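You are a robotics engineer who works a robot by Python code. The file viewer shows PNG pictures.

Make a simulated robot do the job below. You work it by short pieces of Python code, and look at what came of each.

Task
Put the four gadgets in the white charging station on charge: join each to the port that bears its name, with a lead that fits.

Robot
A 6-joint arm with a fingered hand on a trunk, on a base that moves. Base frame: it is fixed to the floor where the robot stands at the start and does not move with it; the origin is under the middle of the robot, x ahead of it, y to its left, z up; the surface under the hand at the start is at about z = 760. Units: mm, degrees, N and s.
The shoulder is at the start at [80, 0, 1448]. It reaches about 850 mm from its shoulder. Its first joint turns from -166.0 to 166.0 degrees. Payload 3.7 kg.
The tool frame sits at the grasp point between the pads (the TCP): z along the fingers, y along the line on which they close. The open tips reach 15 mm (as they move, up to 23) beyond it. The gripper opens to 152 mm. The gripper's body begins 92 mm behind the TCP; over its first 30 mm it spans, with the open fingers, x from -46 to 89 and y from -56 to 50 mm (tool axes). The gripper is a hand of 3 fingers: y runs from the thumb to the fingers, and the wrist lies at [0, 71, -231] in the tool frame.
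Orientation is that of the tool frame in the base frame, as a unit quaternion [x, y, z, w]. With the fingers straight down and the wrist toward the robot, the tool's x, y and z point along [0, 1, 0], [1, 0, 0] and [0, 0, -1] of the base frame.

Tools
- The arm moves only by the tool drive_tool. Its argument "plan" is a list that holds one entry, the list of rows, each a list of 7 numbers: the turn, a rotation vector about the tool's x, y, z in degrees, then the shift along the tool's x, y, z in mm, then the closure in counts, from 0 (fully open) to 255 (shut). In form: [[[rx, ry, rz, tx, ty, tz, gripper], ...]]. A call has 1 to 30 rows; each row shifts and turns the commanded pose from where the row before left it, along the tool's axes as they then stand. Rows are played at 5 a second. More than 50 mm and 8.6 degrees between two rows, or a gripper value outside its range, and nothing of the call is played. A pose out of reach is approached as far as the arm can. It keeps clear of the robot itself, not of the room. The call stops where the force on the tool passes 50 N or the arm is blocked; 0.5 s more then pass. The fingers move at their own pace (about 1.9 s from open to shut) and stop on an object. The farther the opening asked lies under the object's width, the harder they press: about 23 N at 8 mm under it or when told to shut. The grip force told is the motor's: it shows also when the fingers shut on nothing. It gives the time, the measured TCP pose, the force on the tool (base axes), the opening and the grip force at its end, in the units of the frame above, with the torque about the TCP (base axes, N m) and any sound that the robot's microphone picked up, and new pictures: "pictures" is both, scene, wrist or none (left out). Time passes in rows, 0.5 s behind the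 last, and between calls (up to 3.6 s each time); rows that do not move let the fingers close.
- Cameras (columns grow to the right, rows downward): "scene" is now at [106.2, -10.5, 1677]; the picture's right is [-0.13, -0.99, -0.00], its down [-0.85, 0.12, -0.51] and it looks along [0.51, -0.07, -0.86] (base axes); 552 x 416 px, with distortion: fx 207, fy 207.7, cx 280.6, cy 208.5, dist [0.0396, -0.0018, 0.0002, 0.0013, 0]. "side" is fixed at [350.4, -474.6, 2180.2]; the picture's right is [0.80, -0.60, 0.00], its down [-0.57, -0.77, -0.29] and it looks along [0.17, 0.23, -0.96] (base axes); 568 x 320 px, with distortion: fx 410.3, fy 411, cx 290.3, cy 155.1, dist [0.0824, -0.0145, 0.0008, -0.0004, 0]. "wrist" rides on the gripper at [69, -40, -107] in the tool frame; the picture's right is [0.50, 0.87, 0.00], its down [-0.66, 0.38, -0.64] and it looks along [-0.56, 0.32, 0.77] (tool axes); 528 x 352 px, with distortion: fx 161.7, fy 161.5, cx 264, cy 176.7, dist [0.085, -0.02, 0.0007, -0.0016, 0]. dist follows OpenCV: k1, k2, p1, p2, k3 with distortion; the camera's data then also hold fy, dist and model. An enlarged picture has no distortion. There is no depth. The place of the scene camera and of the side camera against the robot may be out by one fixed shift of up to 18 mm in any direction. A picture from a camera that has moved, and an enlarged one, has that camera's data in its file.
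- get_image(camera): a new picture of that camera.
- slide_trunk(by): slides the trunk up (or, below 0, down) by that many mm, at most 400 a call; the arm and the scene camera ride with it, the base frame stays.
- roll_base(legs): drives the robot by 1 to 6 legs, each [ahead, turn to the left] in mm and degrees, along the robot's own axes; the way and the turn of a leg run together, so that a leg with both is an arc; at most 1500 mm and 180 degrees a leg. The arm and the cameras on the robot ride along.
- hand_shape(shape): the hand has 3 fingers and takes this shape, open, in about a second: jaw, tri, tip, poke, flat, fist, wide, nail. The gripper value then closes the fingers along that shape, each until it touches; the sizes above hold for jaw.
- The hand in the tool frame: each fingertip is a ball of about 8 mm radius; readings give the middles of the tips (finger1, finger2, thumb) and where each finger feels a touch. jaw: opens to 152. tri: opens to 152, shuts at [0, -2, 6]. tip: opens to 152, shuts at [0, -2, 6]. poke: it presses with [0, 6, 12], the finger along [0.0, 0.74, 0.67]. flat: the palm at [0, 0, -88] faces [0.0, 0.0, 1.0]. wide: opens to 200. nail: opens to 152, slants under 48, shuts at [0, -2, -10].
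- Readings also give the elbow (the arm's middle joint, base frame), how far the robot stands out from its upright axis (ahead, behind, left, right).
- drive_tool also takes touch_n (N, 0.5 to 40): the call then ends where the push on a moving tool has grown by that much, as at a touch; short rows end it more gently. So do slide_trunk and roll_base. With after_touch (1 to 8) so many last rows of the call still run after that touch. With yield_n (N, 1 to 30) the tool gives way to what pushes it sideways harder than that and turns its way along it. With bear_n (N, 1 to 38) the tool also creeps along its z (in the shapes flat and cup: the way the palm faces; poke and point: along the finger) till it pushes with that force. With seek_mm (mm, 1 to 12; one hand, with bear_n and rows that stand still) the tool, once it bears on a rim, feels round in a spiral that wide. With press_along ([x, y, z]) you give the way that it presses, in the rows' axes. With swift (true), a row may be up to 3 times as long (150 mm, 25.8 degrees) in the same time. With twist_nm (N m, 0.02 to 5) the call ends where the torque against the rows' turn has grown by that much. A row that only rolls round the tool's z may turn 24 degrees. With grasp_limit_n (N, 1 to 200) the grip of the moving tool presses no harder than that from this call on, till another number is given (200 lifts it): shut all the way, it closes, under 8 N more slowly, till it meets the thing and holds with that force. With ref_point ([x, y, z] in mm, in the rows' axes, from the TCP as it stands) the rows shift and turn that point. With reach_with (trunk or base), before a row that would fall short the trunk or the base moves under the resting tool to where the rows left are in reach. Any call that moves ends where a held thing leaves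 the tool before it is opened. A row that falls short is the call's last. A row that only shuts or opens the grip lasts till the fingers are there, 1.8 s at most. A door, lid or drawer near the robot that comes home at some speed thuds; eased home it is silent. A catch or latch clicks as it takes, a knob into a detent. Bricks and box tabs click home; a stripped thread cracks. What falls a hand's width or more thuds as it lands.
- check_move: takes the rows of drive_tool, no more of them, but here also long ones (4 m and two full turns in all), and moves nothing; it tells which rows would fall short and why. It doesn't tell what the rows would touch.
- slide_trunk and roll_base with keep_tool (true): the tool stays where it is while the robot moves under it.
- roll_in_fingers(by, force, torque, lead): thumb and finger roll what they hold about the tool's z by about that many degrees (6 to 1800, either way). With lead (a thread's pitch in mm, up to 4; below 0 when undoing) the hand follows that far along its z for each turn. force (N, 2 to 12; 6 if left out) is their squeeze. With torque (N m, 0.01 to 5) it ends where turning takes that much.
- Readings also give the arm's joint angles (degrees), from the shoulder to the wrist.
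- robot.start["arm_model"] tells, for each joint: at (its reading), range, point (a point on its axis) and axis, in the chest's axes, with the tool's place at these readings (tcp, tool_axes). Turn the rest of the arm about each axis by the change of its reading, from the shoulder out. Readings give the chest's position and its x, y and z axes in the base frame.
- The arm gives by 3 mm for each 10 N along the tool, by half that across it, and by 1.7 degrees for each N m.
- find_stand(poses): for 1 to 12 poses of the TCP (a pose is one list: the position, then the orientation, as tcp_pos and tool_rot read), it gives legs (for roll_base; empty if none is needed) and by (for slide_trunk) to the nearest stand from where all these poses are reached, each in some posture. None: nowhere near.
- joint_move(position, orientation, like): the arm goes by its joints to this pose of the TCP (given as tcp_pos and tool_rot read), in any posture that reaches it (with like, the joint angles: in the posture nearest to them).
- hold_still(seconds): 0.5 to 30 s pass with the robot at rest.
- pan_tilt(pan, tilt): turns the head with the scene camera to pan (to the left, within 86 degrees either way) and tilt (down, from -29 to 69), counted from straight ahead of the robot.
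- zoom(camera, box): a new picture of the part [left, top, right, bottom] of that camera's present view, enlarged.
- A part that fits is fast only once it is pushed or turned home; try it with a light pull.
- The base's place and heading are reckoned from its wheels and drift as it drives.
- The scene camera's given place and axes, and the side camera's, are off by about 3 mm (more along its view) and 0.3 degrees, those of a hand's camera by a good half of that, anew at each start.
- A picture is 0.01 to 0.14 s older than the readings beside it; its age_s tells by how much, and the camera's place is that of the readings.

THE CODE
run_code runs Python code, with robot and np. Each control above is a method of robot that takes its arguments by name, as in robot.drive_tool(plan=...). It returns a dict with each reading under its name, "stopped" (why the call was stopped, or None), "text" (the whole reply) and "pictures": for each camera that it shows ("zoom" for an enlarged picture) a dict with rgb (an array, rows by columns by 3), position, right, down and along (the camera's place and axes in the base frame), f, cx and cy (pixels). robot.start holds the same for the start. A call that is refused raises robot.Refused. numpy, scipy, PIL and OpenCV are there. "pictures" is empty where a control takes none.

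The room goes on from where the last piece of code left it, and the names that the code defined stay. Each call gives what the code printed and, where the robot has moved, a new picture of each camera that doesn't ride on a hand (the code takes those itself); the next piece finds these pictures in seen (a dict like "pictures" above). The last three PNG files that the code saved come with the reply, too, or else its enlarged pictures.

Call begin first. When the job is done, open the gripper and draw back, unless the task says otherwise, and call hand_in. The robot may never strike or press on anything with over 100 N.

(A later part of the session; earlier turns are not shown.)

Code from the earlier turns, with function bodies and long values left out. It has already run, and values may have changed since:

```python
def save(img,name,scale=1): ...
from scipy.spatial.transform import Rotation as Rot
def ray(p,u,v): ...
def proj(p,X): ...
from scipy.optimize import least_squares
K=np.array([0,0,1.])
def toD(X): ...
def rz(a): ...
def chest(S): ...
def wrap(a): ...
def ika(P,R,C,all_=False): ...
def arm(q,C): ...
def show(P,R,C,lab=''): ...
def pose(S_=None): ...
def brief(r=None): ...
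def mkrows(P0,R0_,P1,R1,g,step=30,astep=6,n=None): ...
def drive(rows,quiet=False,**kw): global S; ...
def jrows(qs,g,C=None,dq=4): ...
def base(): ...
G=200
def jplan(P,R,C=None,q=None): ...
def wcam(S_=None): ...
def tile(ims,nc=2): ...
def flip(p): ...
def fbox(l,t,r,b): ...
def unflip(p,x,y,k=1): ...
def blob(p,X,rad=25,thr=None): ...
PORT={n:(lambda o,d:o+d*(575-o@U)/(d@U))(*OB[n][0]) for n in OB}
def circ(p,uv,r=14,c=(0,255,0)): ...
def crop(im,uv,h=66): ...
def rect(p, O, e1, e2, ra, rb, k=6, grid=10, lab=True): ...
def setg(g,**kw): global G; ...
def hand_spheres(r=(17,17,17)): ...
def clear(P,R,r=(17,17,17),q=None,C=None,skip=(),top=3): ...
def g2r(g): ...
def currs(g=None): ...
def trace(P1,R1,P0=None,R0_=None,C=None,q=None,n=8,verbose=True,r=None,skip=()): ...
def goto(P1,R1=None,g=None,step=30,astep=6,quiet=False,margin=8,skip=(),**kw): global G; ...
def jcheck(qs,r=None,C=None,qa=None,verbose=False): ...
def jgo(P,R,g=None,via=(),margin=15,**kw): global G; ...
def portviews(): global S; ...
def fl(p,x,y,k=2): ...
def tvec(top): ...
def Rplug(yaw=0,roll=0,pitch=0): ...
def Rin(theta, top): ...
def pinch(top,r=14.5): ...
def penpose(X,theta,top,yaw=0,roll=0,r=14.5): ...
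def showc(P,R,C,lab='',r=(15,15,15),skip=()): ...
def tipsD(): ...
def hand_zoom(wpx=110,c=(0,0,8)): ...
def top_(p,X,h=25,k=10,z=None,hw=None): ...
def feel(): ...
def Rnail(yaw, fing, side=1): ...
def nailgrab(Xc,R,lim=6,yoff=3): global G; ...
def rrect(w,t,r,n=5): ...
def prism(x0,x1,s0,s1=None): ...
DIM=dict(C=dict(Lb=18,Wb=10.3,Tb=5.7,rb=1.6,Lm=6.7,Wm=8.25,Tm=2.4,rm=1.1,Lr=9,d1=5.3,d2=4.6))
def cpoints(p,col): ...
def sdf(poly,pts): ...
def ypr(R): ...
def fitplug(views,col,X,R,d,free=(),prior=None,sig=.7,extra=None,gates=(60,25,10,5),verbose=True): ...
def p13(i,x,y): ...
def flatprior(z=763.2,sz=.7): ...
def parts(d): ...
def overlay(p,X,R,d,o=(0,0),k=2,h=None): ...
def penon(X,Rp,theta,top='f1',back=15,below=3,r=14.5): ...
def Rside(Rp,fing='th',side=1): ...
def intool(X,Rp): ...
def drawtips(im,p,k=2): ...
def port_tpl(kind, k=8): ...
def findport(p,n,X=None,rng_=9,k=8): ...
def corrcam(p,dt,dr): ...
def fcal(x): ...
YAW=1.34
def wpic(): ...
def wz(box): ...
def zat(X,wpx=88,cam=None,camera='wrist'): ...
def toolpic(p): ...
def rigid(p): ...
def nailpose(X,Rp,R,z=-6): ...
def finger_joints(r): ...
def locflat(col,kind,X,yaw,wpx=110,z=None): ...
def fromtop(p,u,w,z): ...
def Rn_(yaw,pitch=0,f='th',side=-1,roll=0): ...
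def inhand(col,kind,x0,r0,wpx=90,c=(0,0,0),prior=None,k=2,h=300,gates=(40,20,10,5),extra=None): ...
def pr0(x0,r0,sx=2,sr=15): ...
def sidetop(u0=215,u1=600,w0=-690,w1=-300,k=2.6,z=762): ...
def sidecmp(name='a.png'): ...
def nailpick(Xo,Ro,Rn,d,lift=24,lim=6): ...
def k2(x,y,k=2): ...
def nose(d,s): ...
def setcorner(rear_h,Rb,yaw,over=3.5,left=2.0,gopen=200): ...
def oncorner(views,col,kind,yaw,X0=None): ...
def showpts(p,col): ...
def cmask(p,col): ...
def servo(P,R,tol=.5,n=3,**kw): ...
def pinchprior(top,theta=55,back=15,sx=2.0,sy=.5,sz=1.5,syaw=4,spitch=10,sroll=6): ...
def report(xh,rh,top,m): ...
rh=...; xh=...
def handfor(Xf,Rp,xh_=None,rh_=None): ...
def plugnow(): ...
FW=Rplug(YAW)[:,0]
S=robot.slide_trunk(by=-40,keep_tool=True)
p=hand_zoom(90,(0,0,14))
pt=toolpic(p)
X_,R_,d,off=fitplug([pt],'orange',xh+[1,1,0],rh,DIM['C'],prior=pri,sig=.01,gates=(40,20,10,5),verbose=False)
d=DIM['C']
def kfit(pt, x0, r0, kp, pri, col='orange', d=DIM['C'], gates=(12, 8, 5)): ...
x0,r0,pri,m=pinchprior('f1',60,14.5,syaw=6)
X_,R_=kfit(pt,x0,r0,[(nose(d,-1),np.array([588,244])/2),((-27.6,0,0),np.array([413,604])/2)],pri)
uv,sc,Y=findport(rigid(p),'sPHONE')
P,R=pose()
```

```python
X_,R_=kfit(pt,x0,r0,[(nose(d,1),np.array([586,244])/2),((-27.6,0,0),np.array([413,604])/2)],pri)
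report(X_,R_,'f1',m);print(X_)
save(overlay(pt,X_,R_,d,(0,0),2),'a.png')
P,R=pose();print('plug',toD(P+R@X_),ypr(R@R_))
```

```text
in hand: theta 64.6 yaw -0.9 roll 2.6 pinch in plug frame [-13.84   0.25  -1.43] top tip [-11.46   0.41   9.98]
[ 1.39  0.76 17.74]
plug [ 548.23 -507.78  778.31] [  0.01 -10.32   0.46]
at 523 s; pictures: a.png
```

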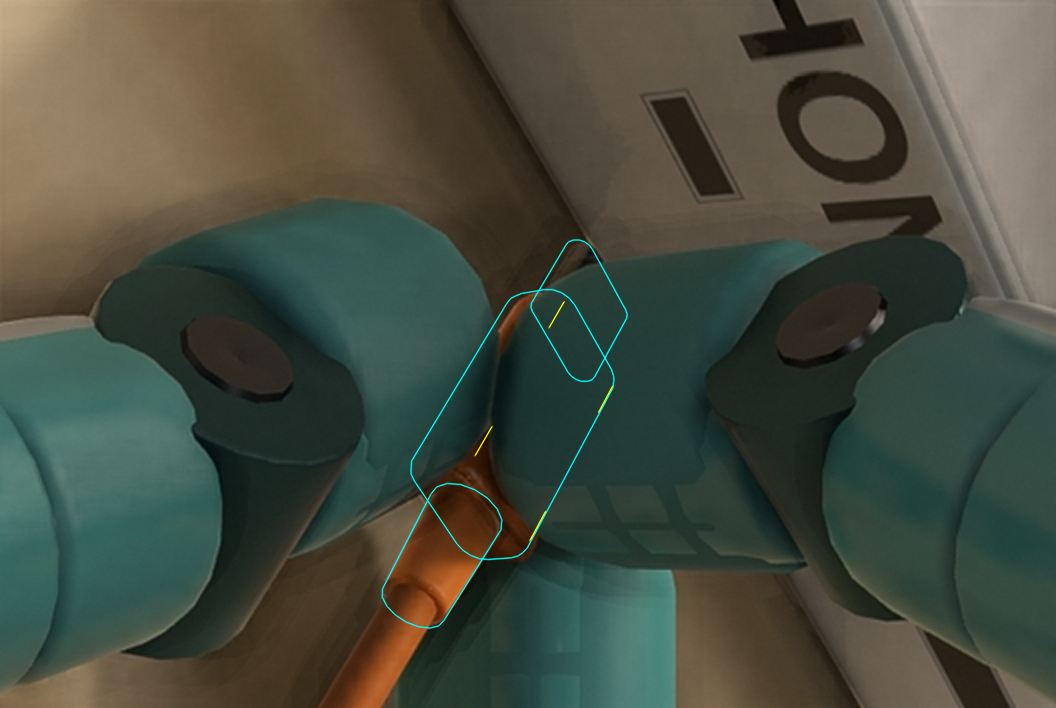

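```python
xh,rh=X_,R_
Yp=Y.copy()
for back in (14,7,0):
    for pit in (0,-3):
        P1,R1=handfor(Yp-back*FW,Rplug(YAW,0,pit));showc(P1,R1,chest(S),'back %d pit %d'%(back,pit),r=currs())
```

```text
back 14 pit 0 [ 12.   4.   0.  69.  53. -64.  -7.] 51 [ 126. -474. 1028.] [ 347. -569.  919.] [(7.6, 'desk', 'th'), (8.9, 'station', 'f1'), (22.1, 'radio', 'f1')]
back 14 pit -3 [ 11.   5.   0.  71.  50. -66.  -2.] 49 [ 129. -474. 1028.] [ 355. -568.  930.] [(8.2, 'station', 'f1'), (9.6, 'desk', 'th'), (21.6, 'radio', 'f1')]
back 7 pit 0 [ 11.   5.   0.  68.  53. -63.  -7.] 52 [ 133. -476. 1029.] [ 354. -568.  919.] [(1.9, 'station', 'f1'), (7.6, 'desk', 'th'), (17.9, 'radio', 'f1')]
back 7 pit -3 [ 11.   6.   0.  70.  50. -65.  -2.] 50 [ 135. -476. 1029.] [ 362. -568.  930.] [(1.2, 'station', 'f1'), (9.6, 'desk', 'th'), (17.5, 'radio', 'f1')]
back 0 pit 0 [ 11.   7.   0.  66.  53. -62.  -7.] 53 [ 140. -478. 1030.] [ 361. -568.  919.] [(-5.1, 'station', 'f1'), (7.6, 'desk', 'th'), (14.7, 'radio', 'f1')]
back 0 pit -3 [ 10.   7.   0.  68.  50. -65.  -2.] 50 [ 142. -478. 1031.] [ 369. -568.  930.] [(-5.8, 'station', 'f1'), (9.6, 'desk', 'th'), (14.3, 'radio', 'f1')]
at 523 s; pictures: none, as the robot has not moved
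```

```python
P1,R1=handfor(Yp-16*FW,Rplug(YAW));goto(P1,R1,margin=3,step=3,astep=2.5,quiet=True)
P1,R1=handfor(Yp-10*FW,Rplug(YAW));goto(P1,R1,margin=1,step=2,astep=2.5,touch_n=3);servo(P1,R1);feel()
def look(n,kind='C',wpx=88,c=(0,0,14),k=2):
    p=rigid(hand_zoom(wpx,c));uv,sc,Y=findport(p,n);Xp,Rp=plugnow()
    im=overlay(p,Xp,Rp,DIM[kind],k=k)
    e=Rplug(YAW).T@(Y-(Xp+DIM[kind]['Lm']*Rp[:,0]));print('port score %.2f'%sc,toD(Y).round(1),'port - nose tip (f,l,n)',e.round(1),'plug ypr',ypr(Rp).round(1))
    return p,Y,im
p,Y,im=look('sPHONE');save(im,'a.png');save(p['rgb'],'b.png',2)
```

```text
t526 stop: None | D [ 543.7 -504.7  786.8] F [ 0.1 -0.5 -0.6] T [ 0.01 -0.    0.  ] grip 10.6 12.1 q [ 11.   5.   0.  68.  53. -63.  -6.]
    {'touch': [[-0.1, 0.5, 6.4], [-7.1, 1.8, 5.2], [-1.2, -7.0, 4.7]], "joints allow a turn about the tool's z of": [120.0, -200.0], 'stops so far': '2, the hardest at 54 N'}
servo err [-2.  -0.1 -0. ]
tips [[4.7, 3.3, 1.5], [-9.5, 5.9, 4.9], [0.1, -12.0, 5.0]] touch [[0.3, 1.6, 6.2], [-5.5, 2.3, 3.1], [-1.0, -6.9, 5.5]]
  tipsD [[544.0, -506.4, 790.1], [542.7, -516.3, 779.2], [541.6, -496.1, 777.6]]  touchD [[546.2, -507.3, 783.9], [541.6, -511.1, 781.2], [543.0, -500.9, 779.1]]
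port score 0.45 [ 568.8 -507.5  776.3] port - nose tip (f,l,n) [ 5.  -2.1 -3. ] plug ypr [ 1.8 -0.2  0. ]
at 529 s; pictures: scene, side, a.png, b.png
```

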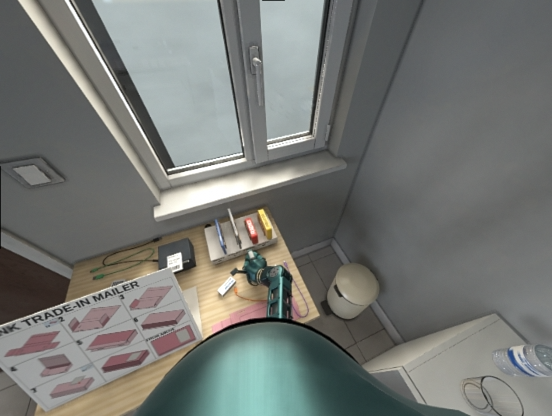

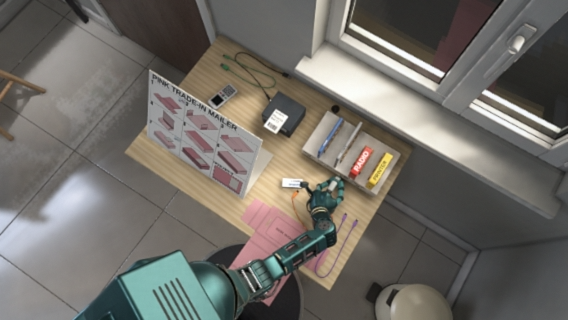

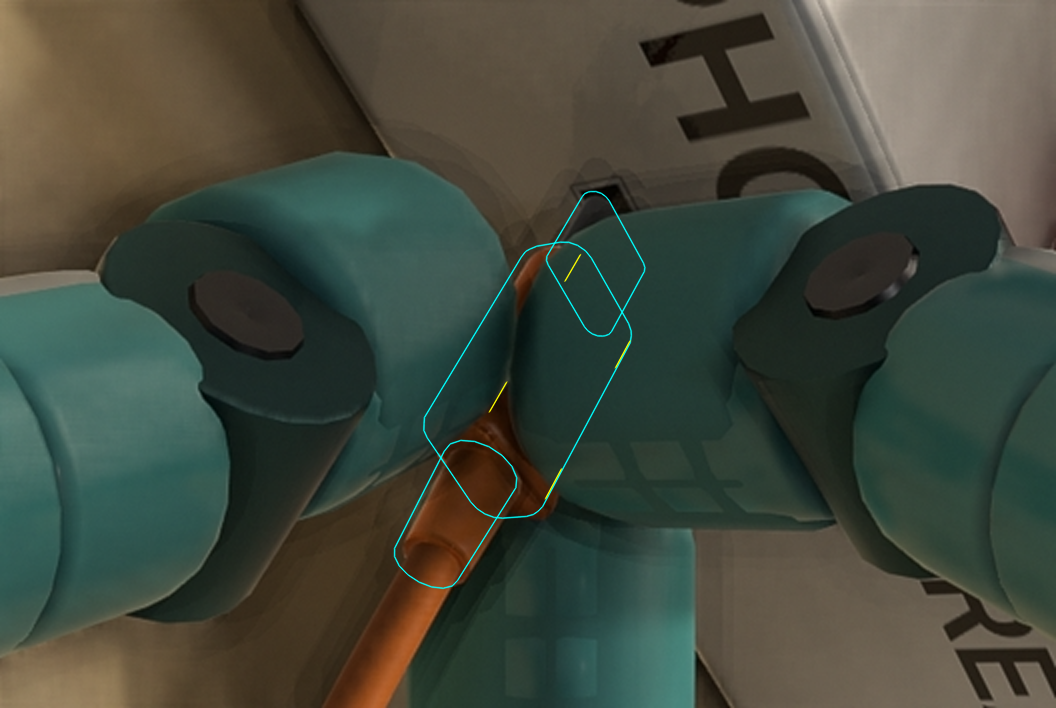

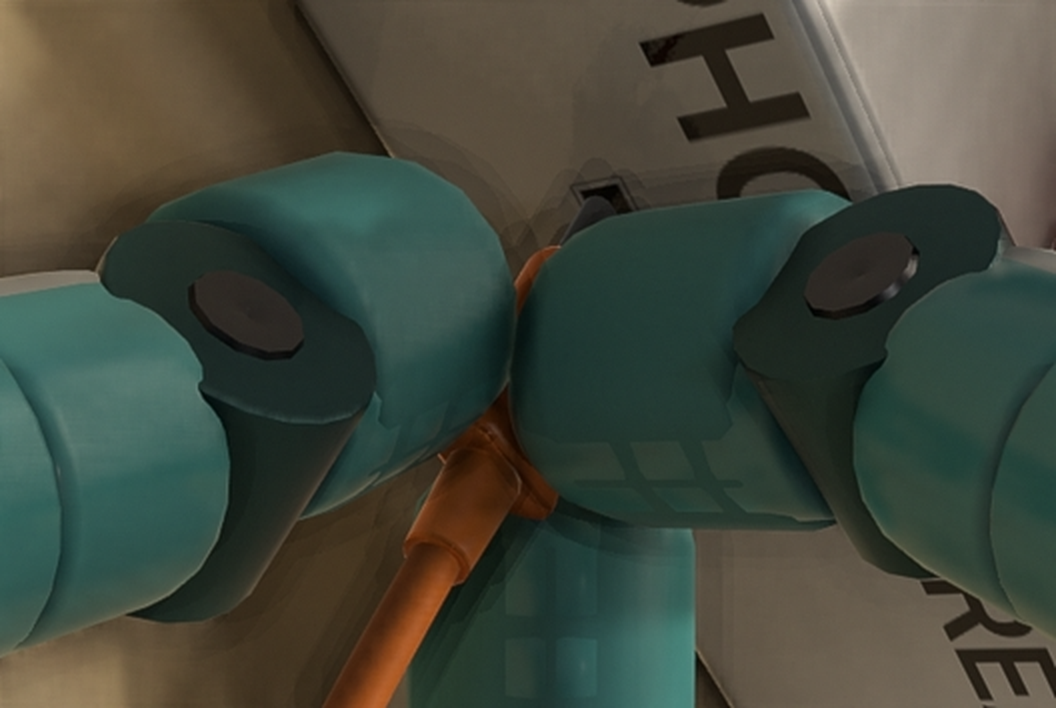

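```python
brief()
def onface(p,uv,n):
    o,dv=ray(p,*uv);t=((PORT[n]-o)@FW)/(dv@FW);return o+t*dv
LW=np.cross(K,FW)
a=onface(p,np.array([580,190])/2,'sPHONE');b=onface(p,np.array([614,183])/2,'sPHONE');print(toD(a),toD(b),toD((a+b)/2-4.6*LW))
Xp,Rp=plugnow();print('nose',toD(Xp+7*Rp[:,0]))
print('view dir in plug frame',Rp.T@(Xp-p['position'])/np.linalg.norm(Xp-p['position']))
im=rect(p,PORT['sPHONE'],-LW,K,(-15,15),(-10,12),24,2);save(im,'a.png')
```

```text
t529 stop: None | D [ 540.1 -506.2  785.6] F [0.6 0.4 0. ] T [ 0.01 -0.    0.01] grip 11.1 11.8 q [ 11.   5.   0.  68.  53. -63.  -7.]
    {'mean force': [-0.18, 0.36, -0.13], 'touch': [[0.3, 1.6, 6.2], [-5.5, 2.3, 3.1], [-1.0, -6.9, 5.5]], "joints allow a turn about the tool's z of": [120.0, -200.0], 'stops so far': '2, the hardest at 54 N'}
[ 568.73 -504.13  774.66] [ 568.73 -504.08  777.94] [ 568.84 -508.71  776.3 ]
nose [ 563.78 -505.49  779.33]
view dir in plug frame [ 0.67 -0.48 -0.57]
at 529 s; pictures: a.png
```

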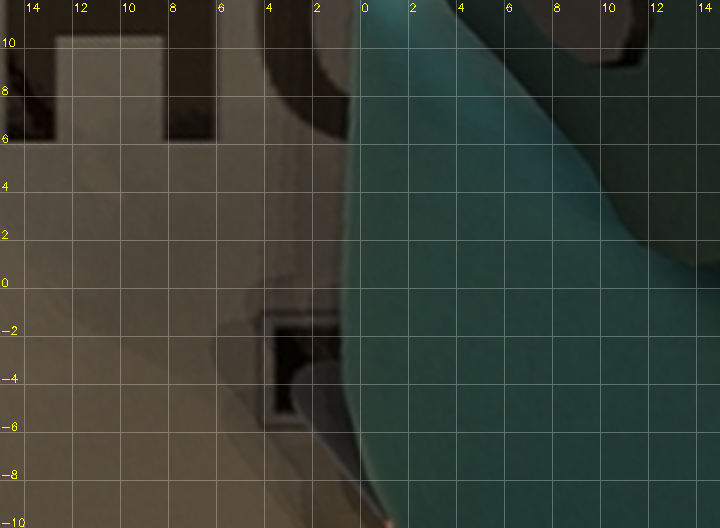

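```python
pz=hand_zoom(88,(0,0,14));pr=rigid(pz);print('cam own - rigid',toD(pz['position']-pr['position']))
for i in range(3):
    S=robot.hold_still(seconds=.5);brief()
    pz=hand_zoom(88,(0,0,14));pr=rigid(pz);print('cam own - rigid',toD(pz['position']-pr['position']), 'chest',toD(S['chest position']),S['robot x, y, heading'])
save(tile([rect(x,PORT['sPHONE'],-LW,K,(-25,15),(-12,22),14,2) for x in (pz,pr)]),'a.png')
```

```text
cam own - rigid [2.   0.62 2.52]
t530 stop: None | D [ 540.2 -506.3  785.7] F [-0.7 -0.1 -0.6] T [-0.   -0.01  0.  ] grip 11.1 12.1 q [ 11.   5.   0.  68.  53. -63.  -7.]
    {'mean force': [0.34, -0.15, -0.08], 'touch': [[-0.6, 1.3, 6.8], [-6.3, 2.2, 2.9], [-1.0, -6.8, 4.5]], 'stops so far': '2, the hardest at 54 N'}
cam own - rigid [1.94 0.4  2.55] chest [  -7.38 -434.42 1365.3 ] [142.0, -413.9, 9.1]
t530 stop: None | D [ 540.2 -506.3  785.6] F [-0.3  0.1  0.2] T [-0.01  0.    0.03] grip 11.1 11.7 q [ 11.   5.   0.  68.  53. -63.  -7.]
    {'mean force': [0.03, -0.27, 0.09], 'touch': [[-0.1, 1.0, 6.5], [-5.9, 1.9, 4.5], [-1.8, -7.5, 4.8]], 'stops so far': '2, the hardest at 54 N'}
cam own - rigid [1.94 0.4  2.65] chest [  -7.41 -434.52 1365.3 ] [142.0, -413.9, 9.1]
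t531 stop: None | D [ 540.2 -506.3  785.6] F [0.2 0.  0. ] T [ 0.02 -0.02 -0.01] grip 11.1 11.4 q [ 11.   5.   0.  68.  53. -63.  -7.]
    {'mean force': [-0.2, -0.28, -0.16], 'touch': [[-0.3, 0.7, 5.9], [-6.2, 1.5, 4.3], [-0.8, -6.2, 5.9]], 'stops so far': '2, the hardest at 54 N'}
cam own - rigid [2.   0.62 2.52] chest [  -7.41 -434.52 1365.3 ] [142.0, -413.9, 9.1]
at 531 s; pictures: scene, side, a.png
```

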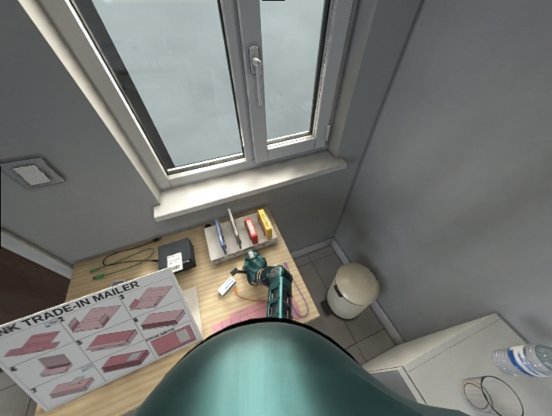

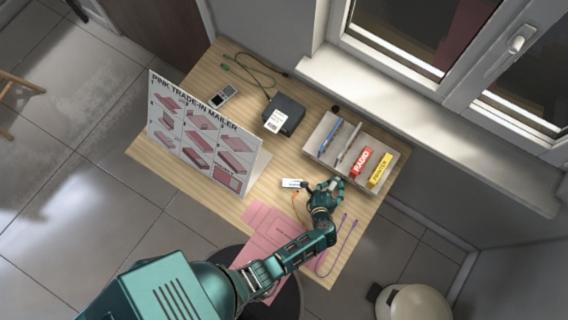

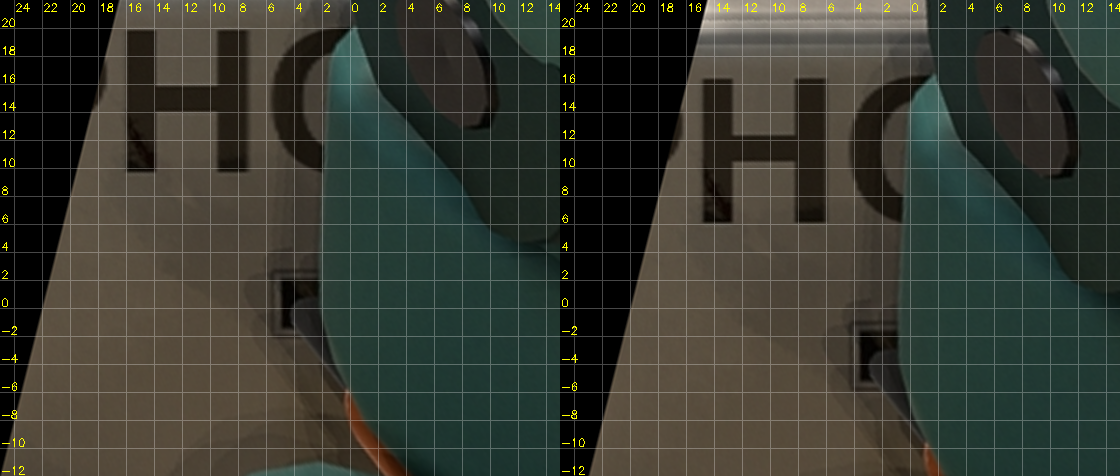

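```python
def step(dv,n=1,hold=2,quiet=False,**kw):
    # relative shift dv (base frame), in n rows
    P,R=pose();t=R.T@np.array(dv,float)/n
    return drive([[0,0,0,*map(float,t),G]]*n+[[0,0,0,0,0,0,G]]*hold,quiet,**kw)
def facepic(n,ra=(-16,10),rb=(-10,12),k=20):
    pz=hand_zoom(88,(0,0,14));pr=rigid(pz);print('cam own - rigid',toD(pz['position']-pr['position']))
    return pz,rect(pz,PORT[n],-LW,K,ra,rb,k,2)
step(2.5*FW,5,touch_n=1.5)
pz,im=facepic('sPHONE');save(im,'a.png');save(pz['rgb'],'b.png',2)
```

```text
t532 stop: None | D [ 545.2 -506.7  786.2] F [-0.   0.2 -0.3] T [0.   0.04 0.01] grip 10.8 12.2 q [ 11.   6.   0.  68.  53. -63.  -7.]
    {'mean force': [-0.43, 0.01, 0.08], 'touch': [[-0.4, 1.6, 5.2], [-6.3, 2.5, 3.5], [-1.5, -7.2, 5.7]], "joints allow a turn about the tool's z of": [120.0, -200.0], 'stops so far': '2, the hardest at 54 N'}
cam own - rigid [ 2.24 -0.75 -0.38]
at 533 s; pictures: scene, side, a.png, b.png
```

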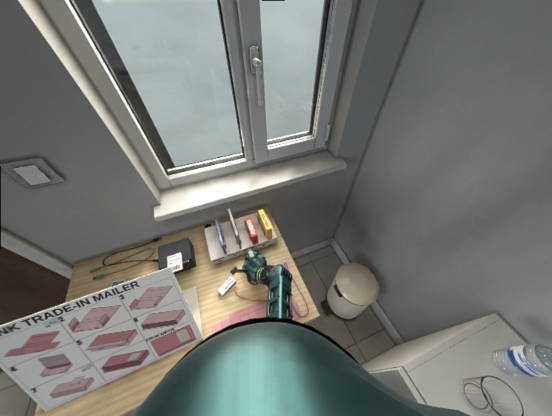

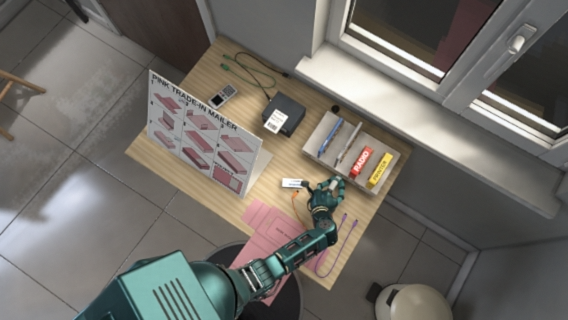

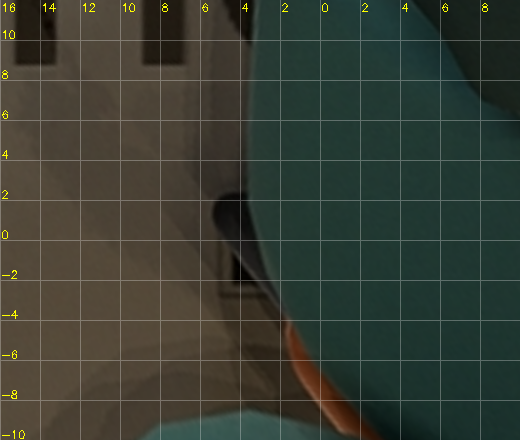

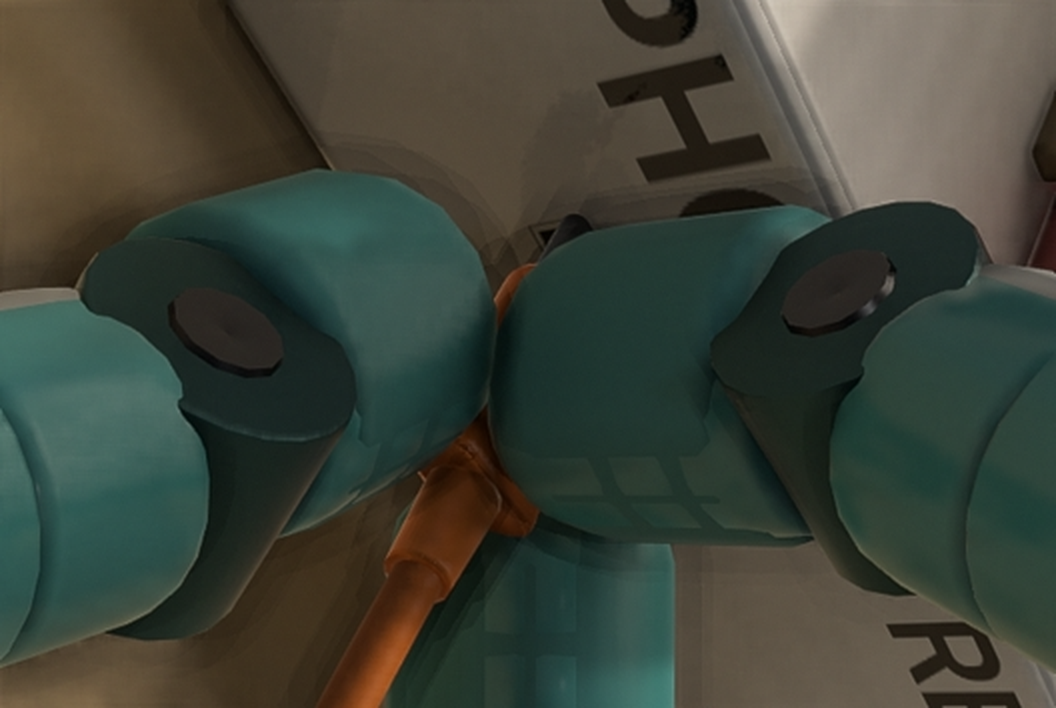

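```python
step(-.8*FW,1,0,True);step(-1.9*K-1.55*LW,2,2,True)
step(3.5*FW,7,touch_n=2.5)
pz,im=facepic('sPHONE');save(im,'a.png');save(pz['rgb'],'b.png',2)
```

```text
t536 stop: stopped in row 7: the force on the tool changed by as much as was asked; the commanded pose now lies on the row's line, as far along as the tool got | D [ 544.3 -505.9  784.1] F [-1.3 -0.3  0.6] T [-0.03  0.02  0.03] grip 11.0 12.1 q [ 11.   6.   0.  67.  53. -63.  -8.]
    {'touch': [[-0.7, -0.3, 5.5], [-5.7, 2.3, 3.8], [-0.7, -6.6, 4.3]], "joints allow a turn about the tool's z of": [120.0, -200.0], 'stops so far': '2, the hardest at 54 N', 'stopped in row 7': "the force on the tool changed by as much as was asked; the commanded pose now lies on the row's line, as far along as the tool got"}
cam own - rigid [ 1.3  -1.92  2.35]
at 536 s; pictures: scene, side, a.png, b.png
```

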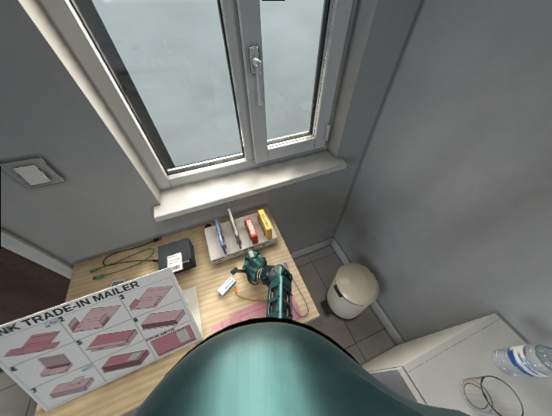

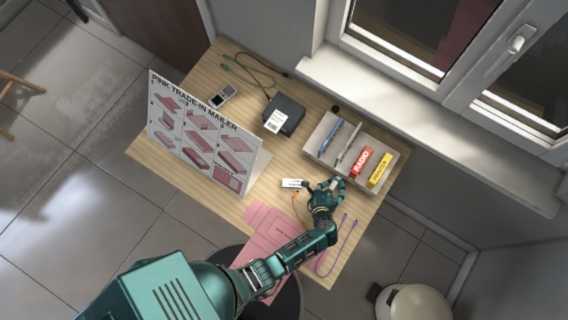

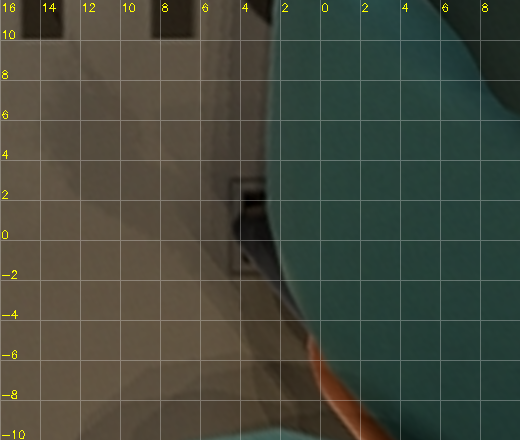

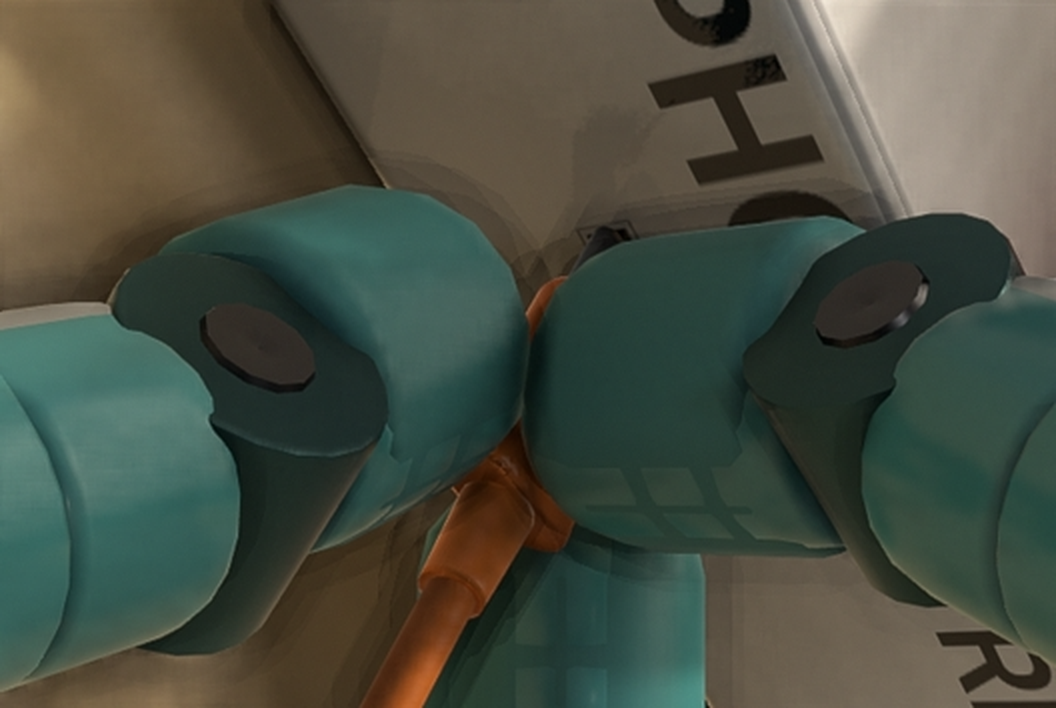

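```python
step(-1.2*FW,1,1,True);step(.3*K-.9*LW,1,2,True)
step(5*FW,10,touch_n=3)
pz,im=facepic('sPHONE');save(im,'a.png');save(pz['rgb'],'b.png',2)
```

```text
t540 stop: stopped in row 6: the force on the tool changed by as much as was asked; the commanded pose now lies on the row's line, as far along as the tool got | D [ 545.  -507.9  784.5] F [-0.3  0.6 -0.5] T [ 0.01 -0.    0.03] grip 11.4 12.5 q [ 12.   6.   0.  66.  53. -63.  -8.]
    {'touch': [[0.6, 0.9, 5.1], [-6.3, 2.7, 3.9], [-1.0, -6.6, 4.0]], "joints allow a turn about the tool's z of": [120.0, -200.0], 'stops so far': '2, the hardest at 54 N', 'stopped in row 6': "the force on the tool changed by as much as was asked; the commanded pose now lies on the row's line, as far along as the tool got"}
cam own - rigid [ 1.5  -0.5   0.85]
at 540 s; pictures: scene, side, a.png, b.png
```

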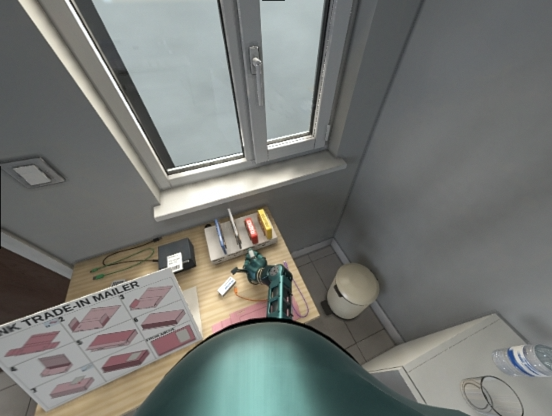

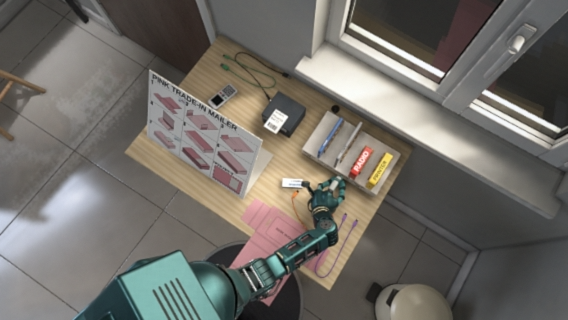

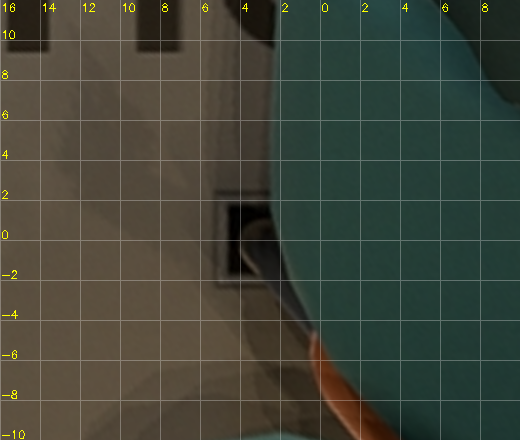

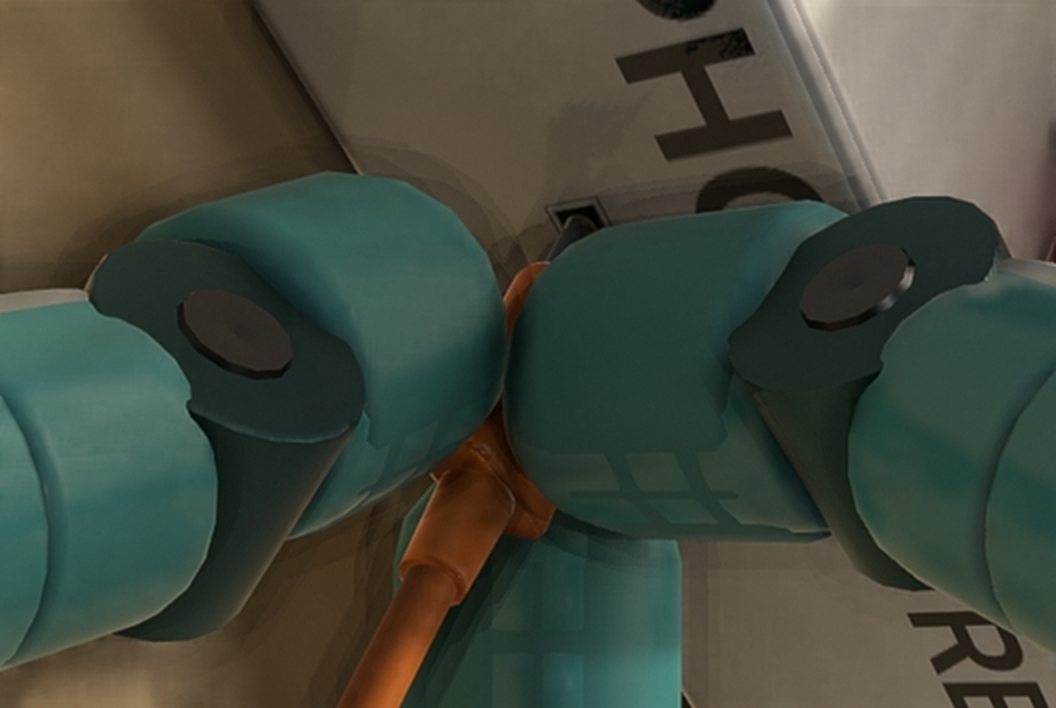

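```python
P0,R0=pose();ax=[float(x) for x in R0.T@FW]
S=robot.drive_tool(plan=[[[0,0,0,0,0,0,G]]*10],bear_n=6,press_along=ax);brief();print(S['text'][:600]);print('moved',Rplug(YAW).T@(pose()[0]-P0))
pz,im=facepic('sPHONE');save(im,'a.png');save(pz['rgb'],'b.png',2)
```

```text
t543 stop: None | D [ 547.  -507.2  784.8] F [-6.1 -0.3  0.4] T [ 0.01 -0.04  0.  ] grip 11.3 11.4 q [ 11.   6.   0.  66.  53. -63.  -8.]
    {'mean force': [-4.72, -1.82, 0.12], 'touch': [[1.4, 0.5, 5.8], [-6.1, 1.8, 4.1], [-0.8, -6.9, 4.7]], "joints allow a turn about the tool's z of": [120.0, -200.0], 'stops so far': '2, the hardest at 54 N'}
clock: 542.6
tcp_pos: [689.0, -285.9, 784.8]
tool_rot: [0.753, 0.387, 0.529, 0.053]
wrist_force: [-5.6, -2.4, 0.4]
mean force: [-4.72, -1.82, 0.12]
wrist_torque: [0.02, -0.03, 0.0]
grip_width: 11.3
grip_force: 11.4
shape: tip
fingertips: [[6.1, 3.0, 3.5], [-9.5, 5.9, 4.9], [0.1, -12.0, 5.0]]
touch: [[1.4, 0.5, 5.8], [-6.1, 1.8, 4.1], [-0.8, -6.9, 4.7]]
joint angles: [11.3, 6.4, 0.0, 66.1, 53.0, -62.9, -7.6]
elbow: [297.0, -397.1, 1027.7]
joints allow a turn about the tool's z of: [120.0, -200.0]
trunk travel left (down, up): [-726.0, 114.0]
robot x, y, heading: [142.0, -413.9, 9.1]
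stands out:
moved [2.   0.71 0.3 ]
cam own - rigid [ 0.11 -2.89  0.79]
at 543 s; pictures: scene, side, a.png, b.png
```

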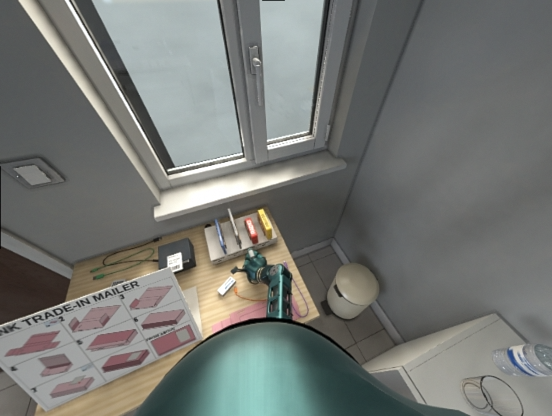

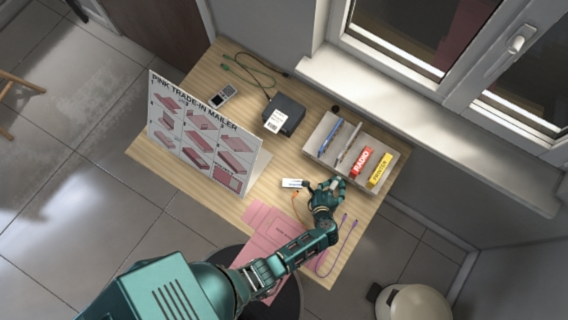

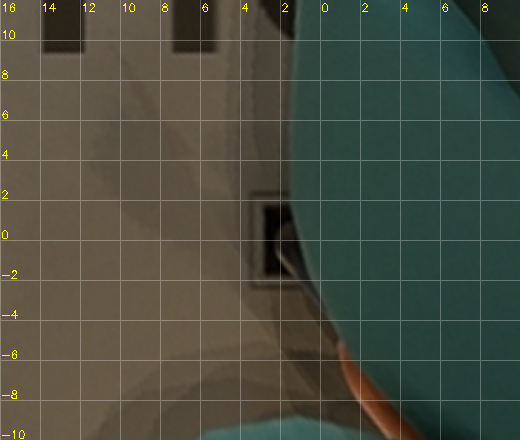

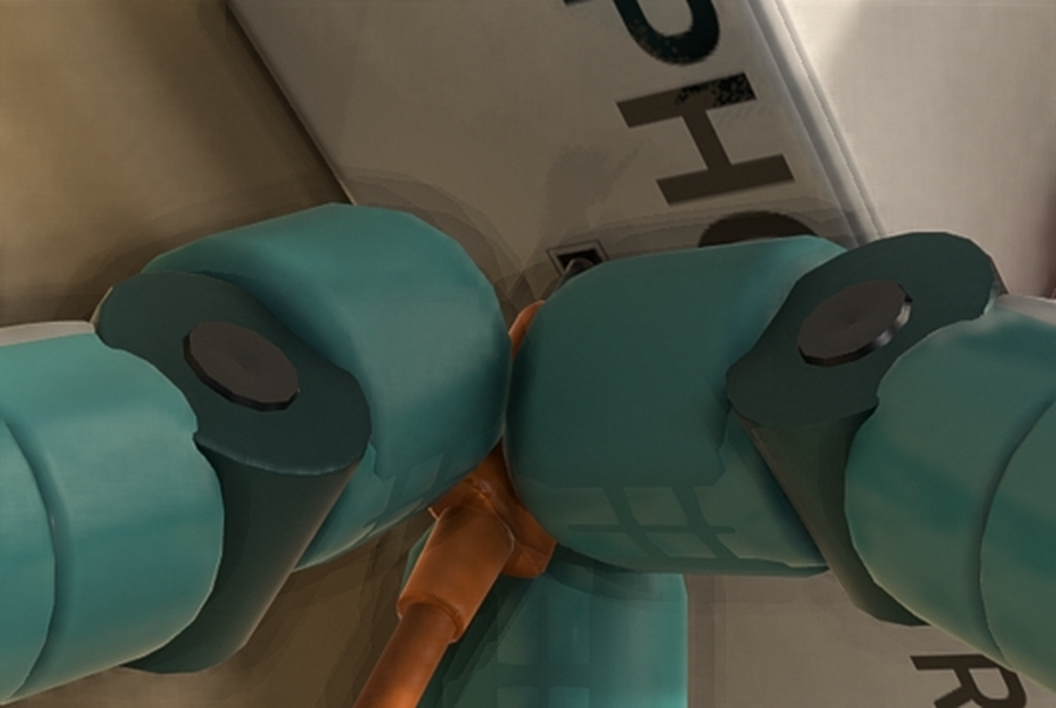

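```python
P0,R0=pose();ax=[float(x) for x in R0.T@FW]
S=robot.drive_tool(plan=[[[0,0,0,0,0,0,G]]*5],bear_n=9,seek_mm=2,press_along=ax);brief();print('moved',Rplug(YAW).T@(pose()[0]-P0));feel()
pz,im=facepic('sPHONE');save(im,'a.png');save(pz['rgb'],'b.png',2)
```

```text
t559 stop: None | D [ 549.1 -507.1  782.8] F [-8.4  0.2 -0.6] T [0.04 0.05 0.01] grip 11.4 11.9 q [ 11.   7.   0.  65.  54. -62.  -8.]
    {'mean force': [-5.98, -2.55, 0.56], 'touch': [[1.3, 0.7, 5.0], [-5.8, 2.1, 3.1], [-0.8, -6.4, 3.8]], "joints allow a turn about the tool's z of": [120.0, -200.0], 'the tool went since the first touch': [2.8, 1.5, 0.0], 'stops so far': '2, the hardest at 54 N'}
moved [ 2.06  0.04 -2.  ]
tips [[6.0, 2.4, 2.5], [-9.5, 5.9, 4.9], [0.1, -12.0, 5.0]] touch [[1.3, 0.7, 5.0], [-5.8, 2.1, 3.1], [-0.8, -6.4, 3.8]]
  tipsD [[554.0, -505.8, 787.5], [551.6, -517.1, 776.3], [550.6, -496.9, 774.9]]  touchD [[554.2, -506.9, 782.0], [550.4, -512.0, 778.1], [550.6, -502.1, 777.4]]
cam own - rigid [ 0.83 -0.96  2.51]
at 559 s; pictures: scene, side, a.png, b.png
```

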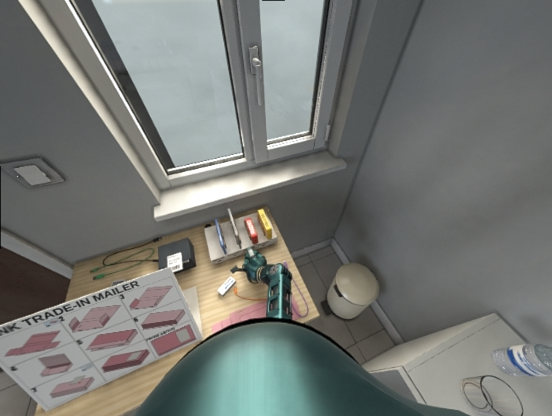

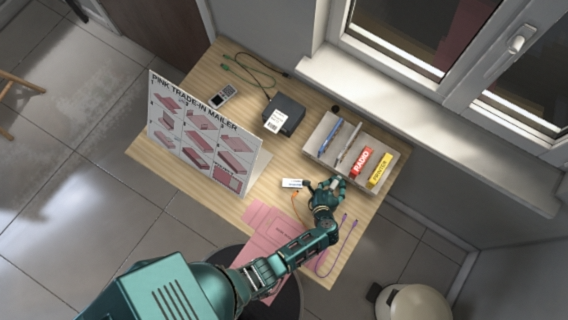

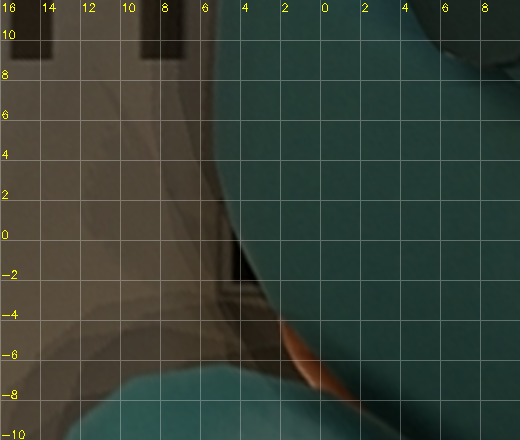

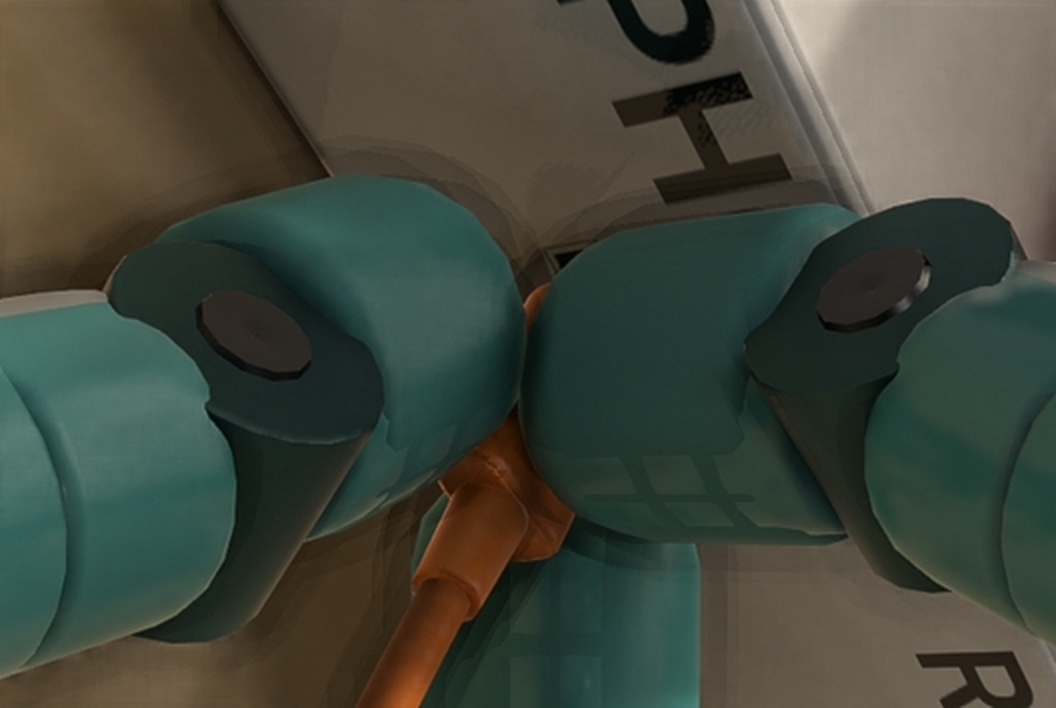

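```python
step(-2.0*FW,2,4);feel()
pz,im=facepic('sPHONE',(-20,14),(-22,14),16);pt=toolpic(pz)
x0,r0,pri,m=pinchprior('f1',60,12,syaw=6)
X_,R_,_,off=fitplug([pt],'orange',xh-2*rh[:,0],rh,d,prior=pri,sig=.01,gates=(15,8,5),verbose=False)
report(X_,R_,'f1',m);print(X_)
save(overlay(pt,X_,R_,d,(0,0),2),'a.png');save(im,'b.png')
```

```text
t561 stop: None | D [ 548.8 -507.1  782.8] F [-6.1 -0.9  0.5] T [ 0.02 -0.01 -0.01] grip 11.2 12.0 q [ 11.   7.   0.  65.  54. -62.  -8.]
    {'mean force': [-5.0, -2.32, 0.35], 'touch': [[1.2, 1.0, 6.5], [-5.5, 2.6, 3.6], [-1.2, -6.9, 3.7]], "joints allow a turn about the tool's z of": [120.0, -200.0], 'stops so far': '2, the hardest at 54 N'}
tips [[6.3, 3.3, 2.9], [-9.5, 5.9, 4.9], [0.1, -12.0, 5.0]] touch [[1.2, 1.0, 6.5], [-5.5, 2.6, 3.6], [-1.2, -6.9, 3.7]]
  tipsD [[554.4, -506.3, 787.9], [551.3, -517.1, 776.3], [550.3, -496.9, 774.9]]  touchD [[555.3, -507.1, 781.4], [550.7, -512.2, 778.3], [549.9, -501.9, 777.0]]
cam own - rigid [ 1.02 -0.68  2.48]
in hand: theta 64.2 yaw 0.5 roll 2.1 pinch in plug frame [-12.71   0.21  -2.34] top tip [-9.03  0.63  9.98]
[ 1.82  0.93 15.38]
at 561 s; pictures: scene, side, a.png, b.png
```

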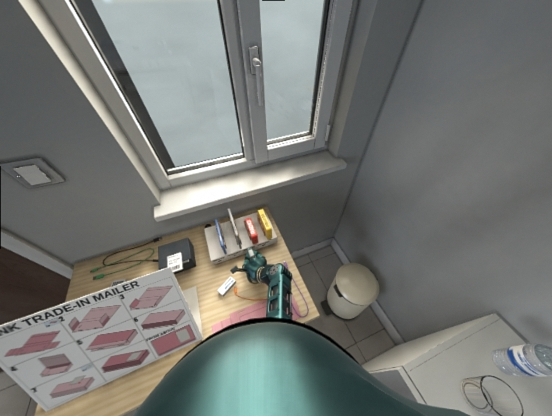

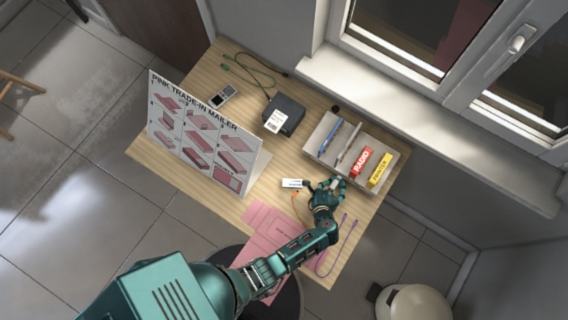

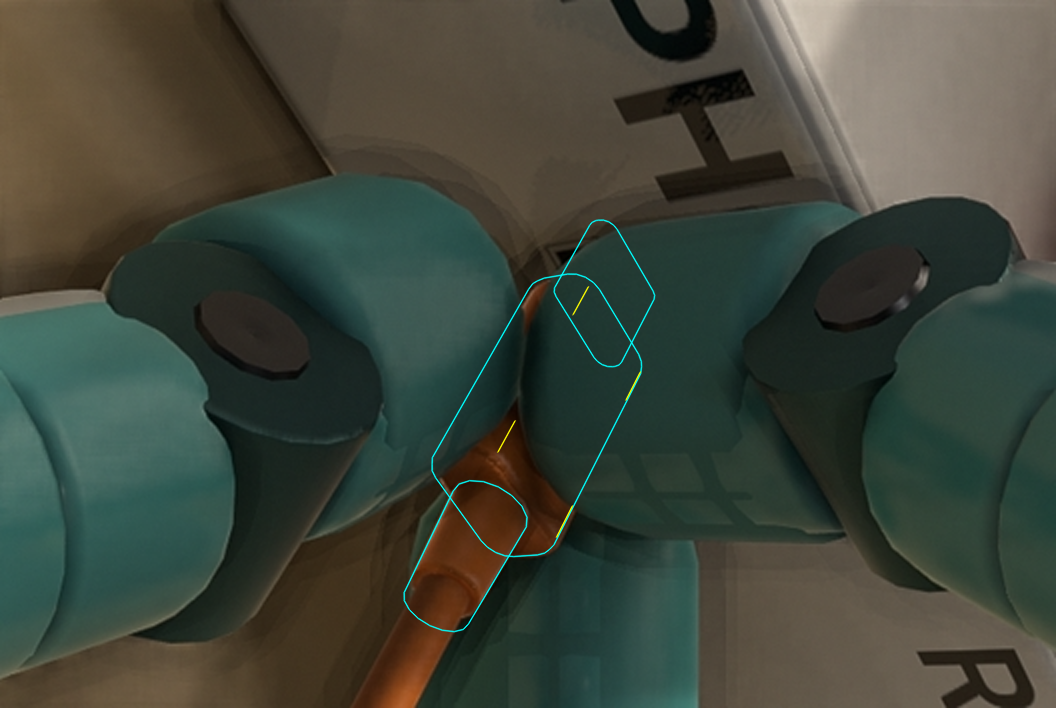

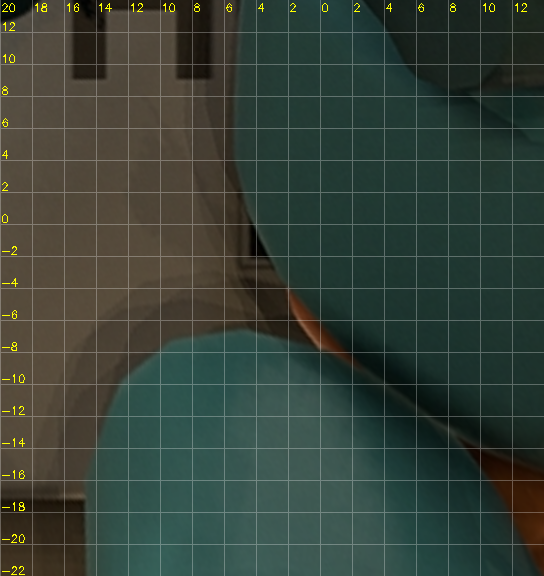

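```python
ims=[]
for i in range(4):
    step(1.5*FW,2,1,True,grasp_limit_n=16)
    print(i,toD(pose()[0]).round(1),'F',toD(S['wrist_force']).round(1),'T',toD(S['wrist_torque']).round(2),S['grip_force'],S['touch'],[ (k,v) for k,v in S.items() if 'sound' in k or 'hear' in k])
    P,R=pose();pz=wz([264-44+PX0,0,0,0]) if False else hand_zoom(88,(0,0,14));ims.append(pz['rgb'])
    if toD(S['wrist_force'])[0]<-15: break
save(tile(ims),'a.png',1.2)
```

```text
0 [ 549.1 -507.   782.9] F [-5.6 -0.2  1. ] T [ 0.02 -0.03  0.03] 16.6 [[2.1, 0.6, 7.2], [-5.7, 2.9, 4.5], [-0.7, -6.3, 3.8]] []
1 [ 549.3 -507.2  783.1] F [-8.3 -0.8  2.2] T [ 0.02 -0.02  0.01] 16.9 [[1.8, 1.1, 7.8], [-5.8, 2.0, 4.1], [-1.0, -6.6, 3.4]] []
2 [ 550.2 -507.5  784.9] F [-11.   -0.7   2.9] T [0.01 0.01 0.  ] 16.1 [[2.3, 0.2, 6.4], [-5.7, 2.3, 3.9], [-0.9, -6.5, 4.0]] []
3 [ 550.4 -507.6  784.7] F [-12.3  -0.3   1.4] T [-0.01  0.04  0.  ] 15.5 [[2.4, 0.7, 7.6], [-5.9, 2.3, 3.6], [-1.4, -5.6, 4.2]] []
at 565 s; pictures: scene, side, a.png
```

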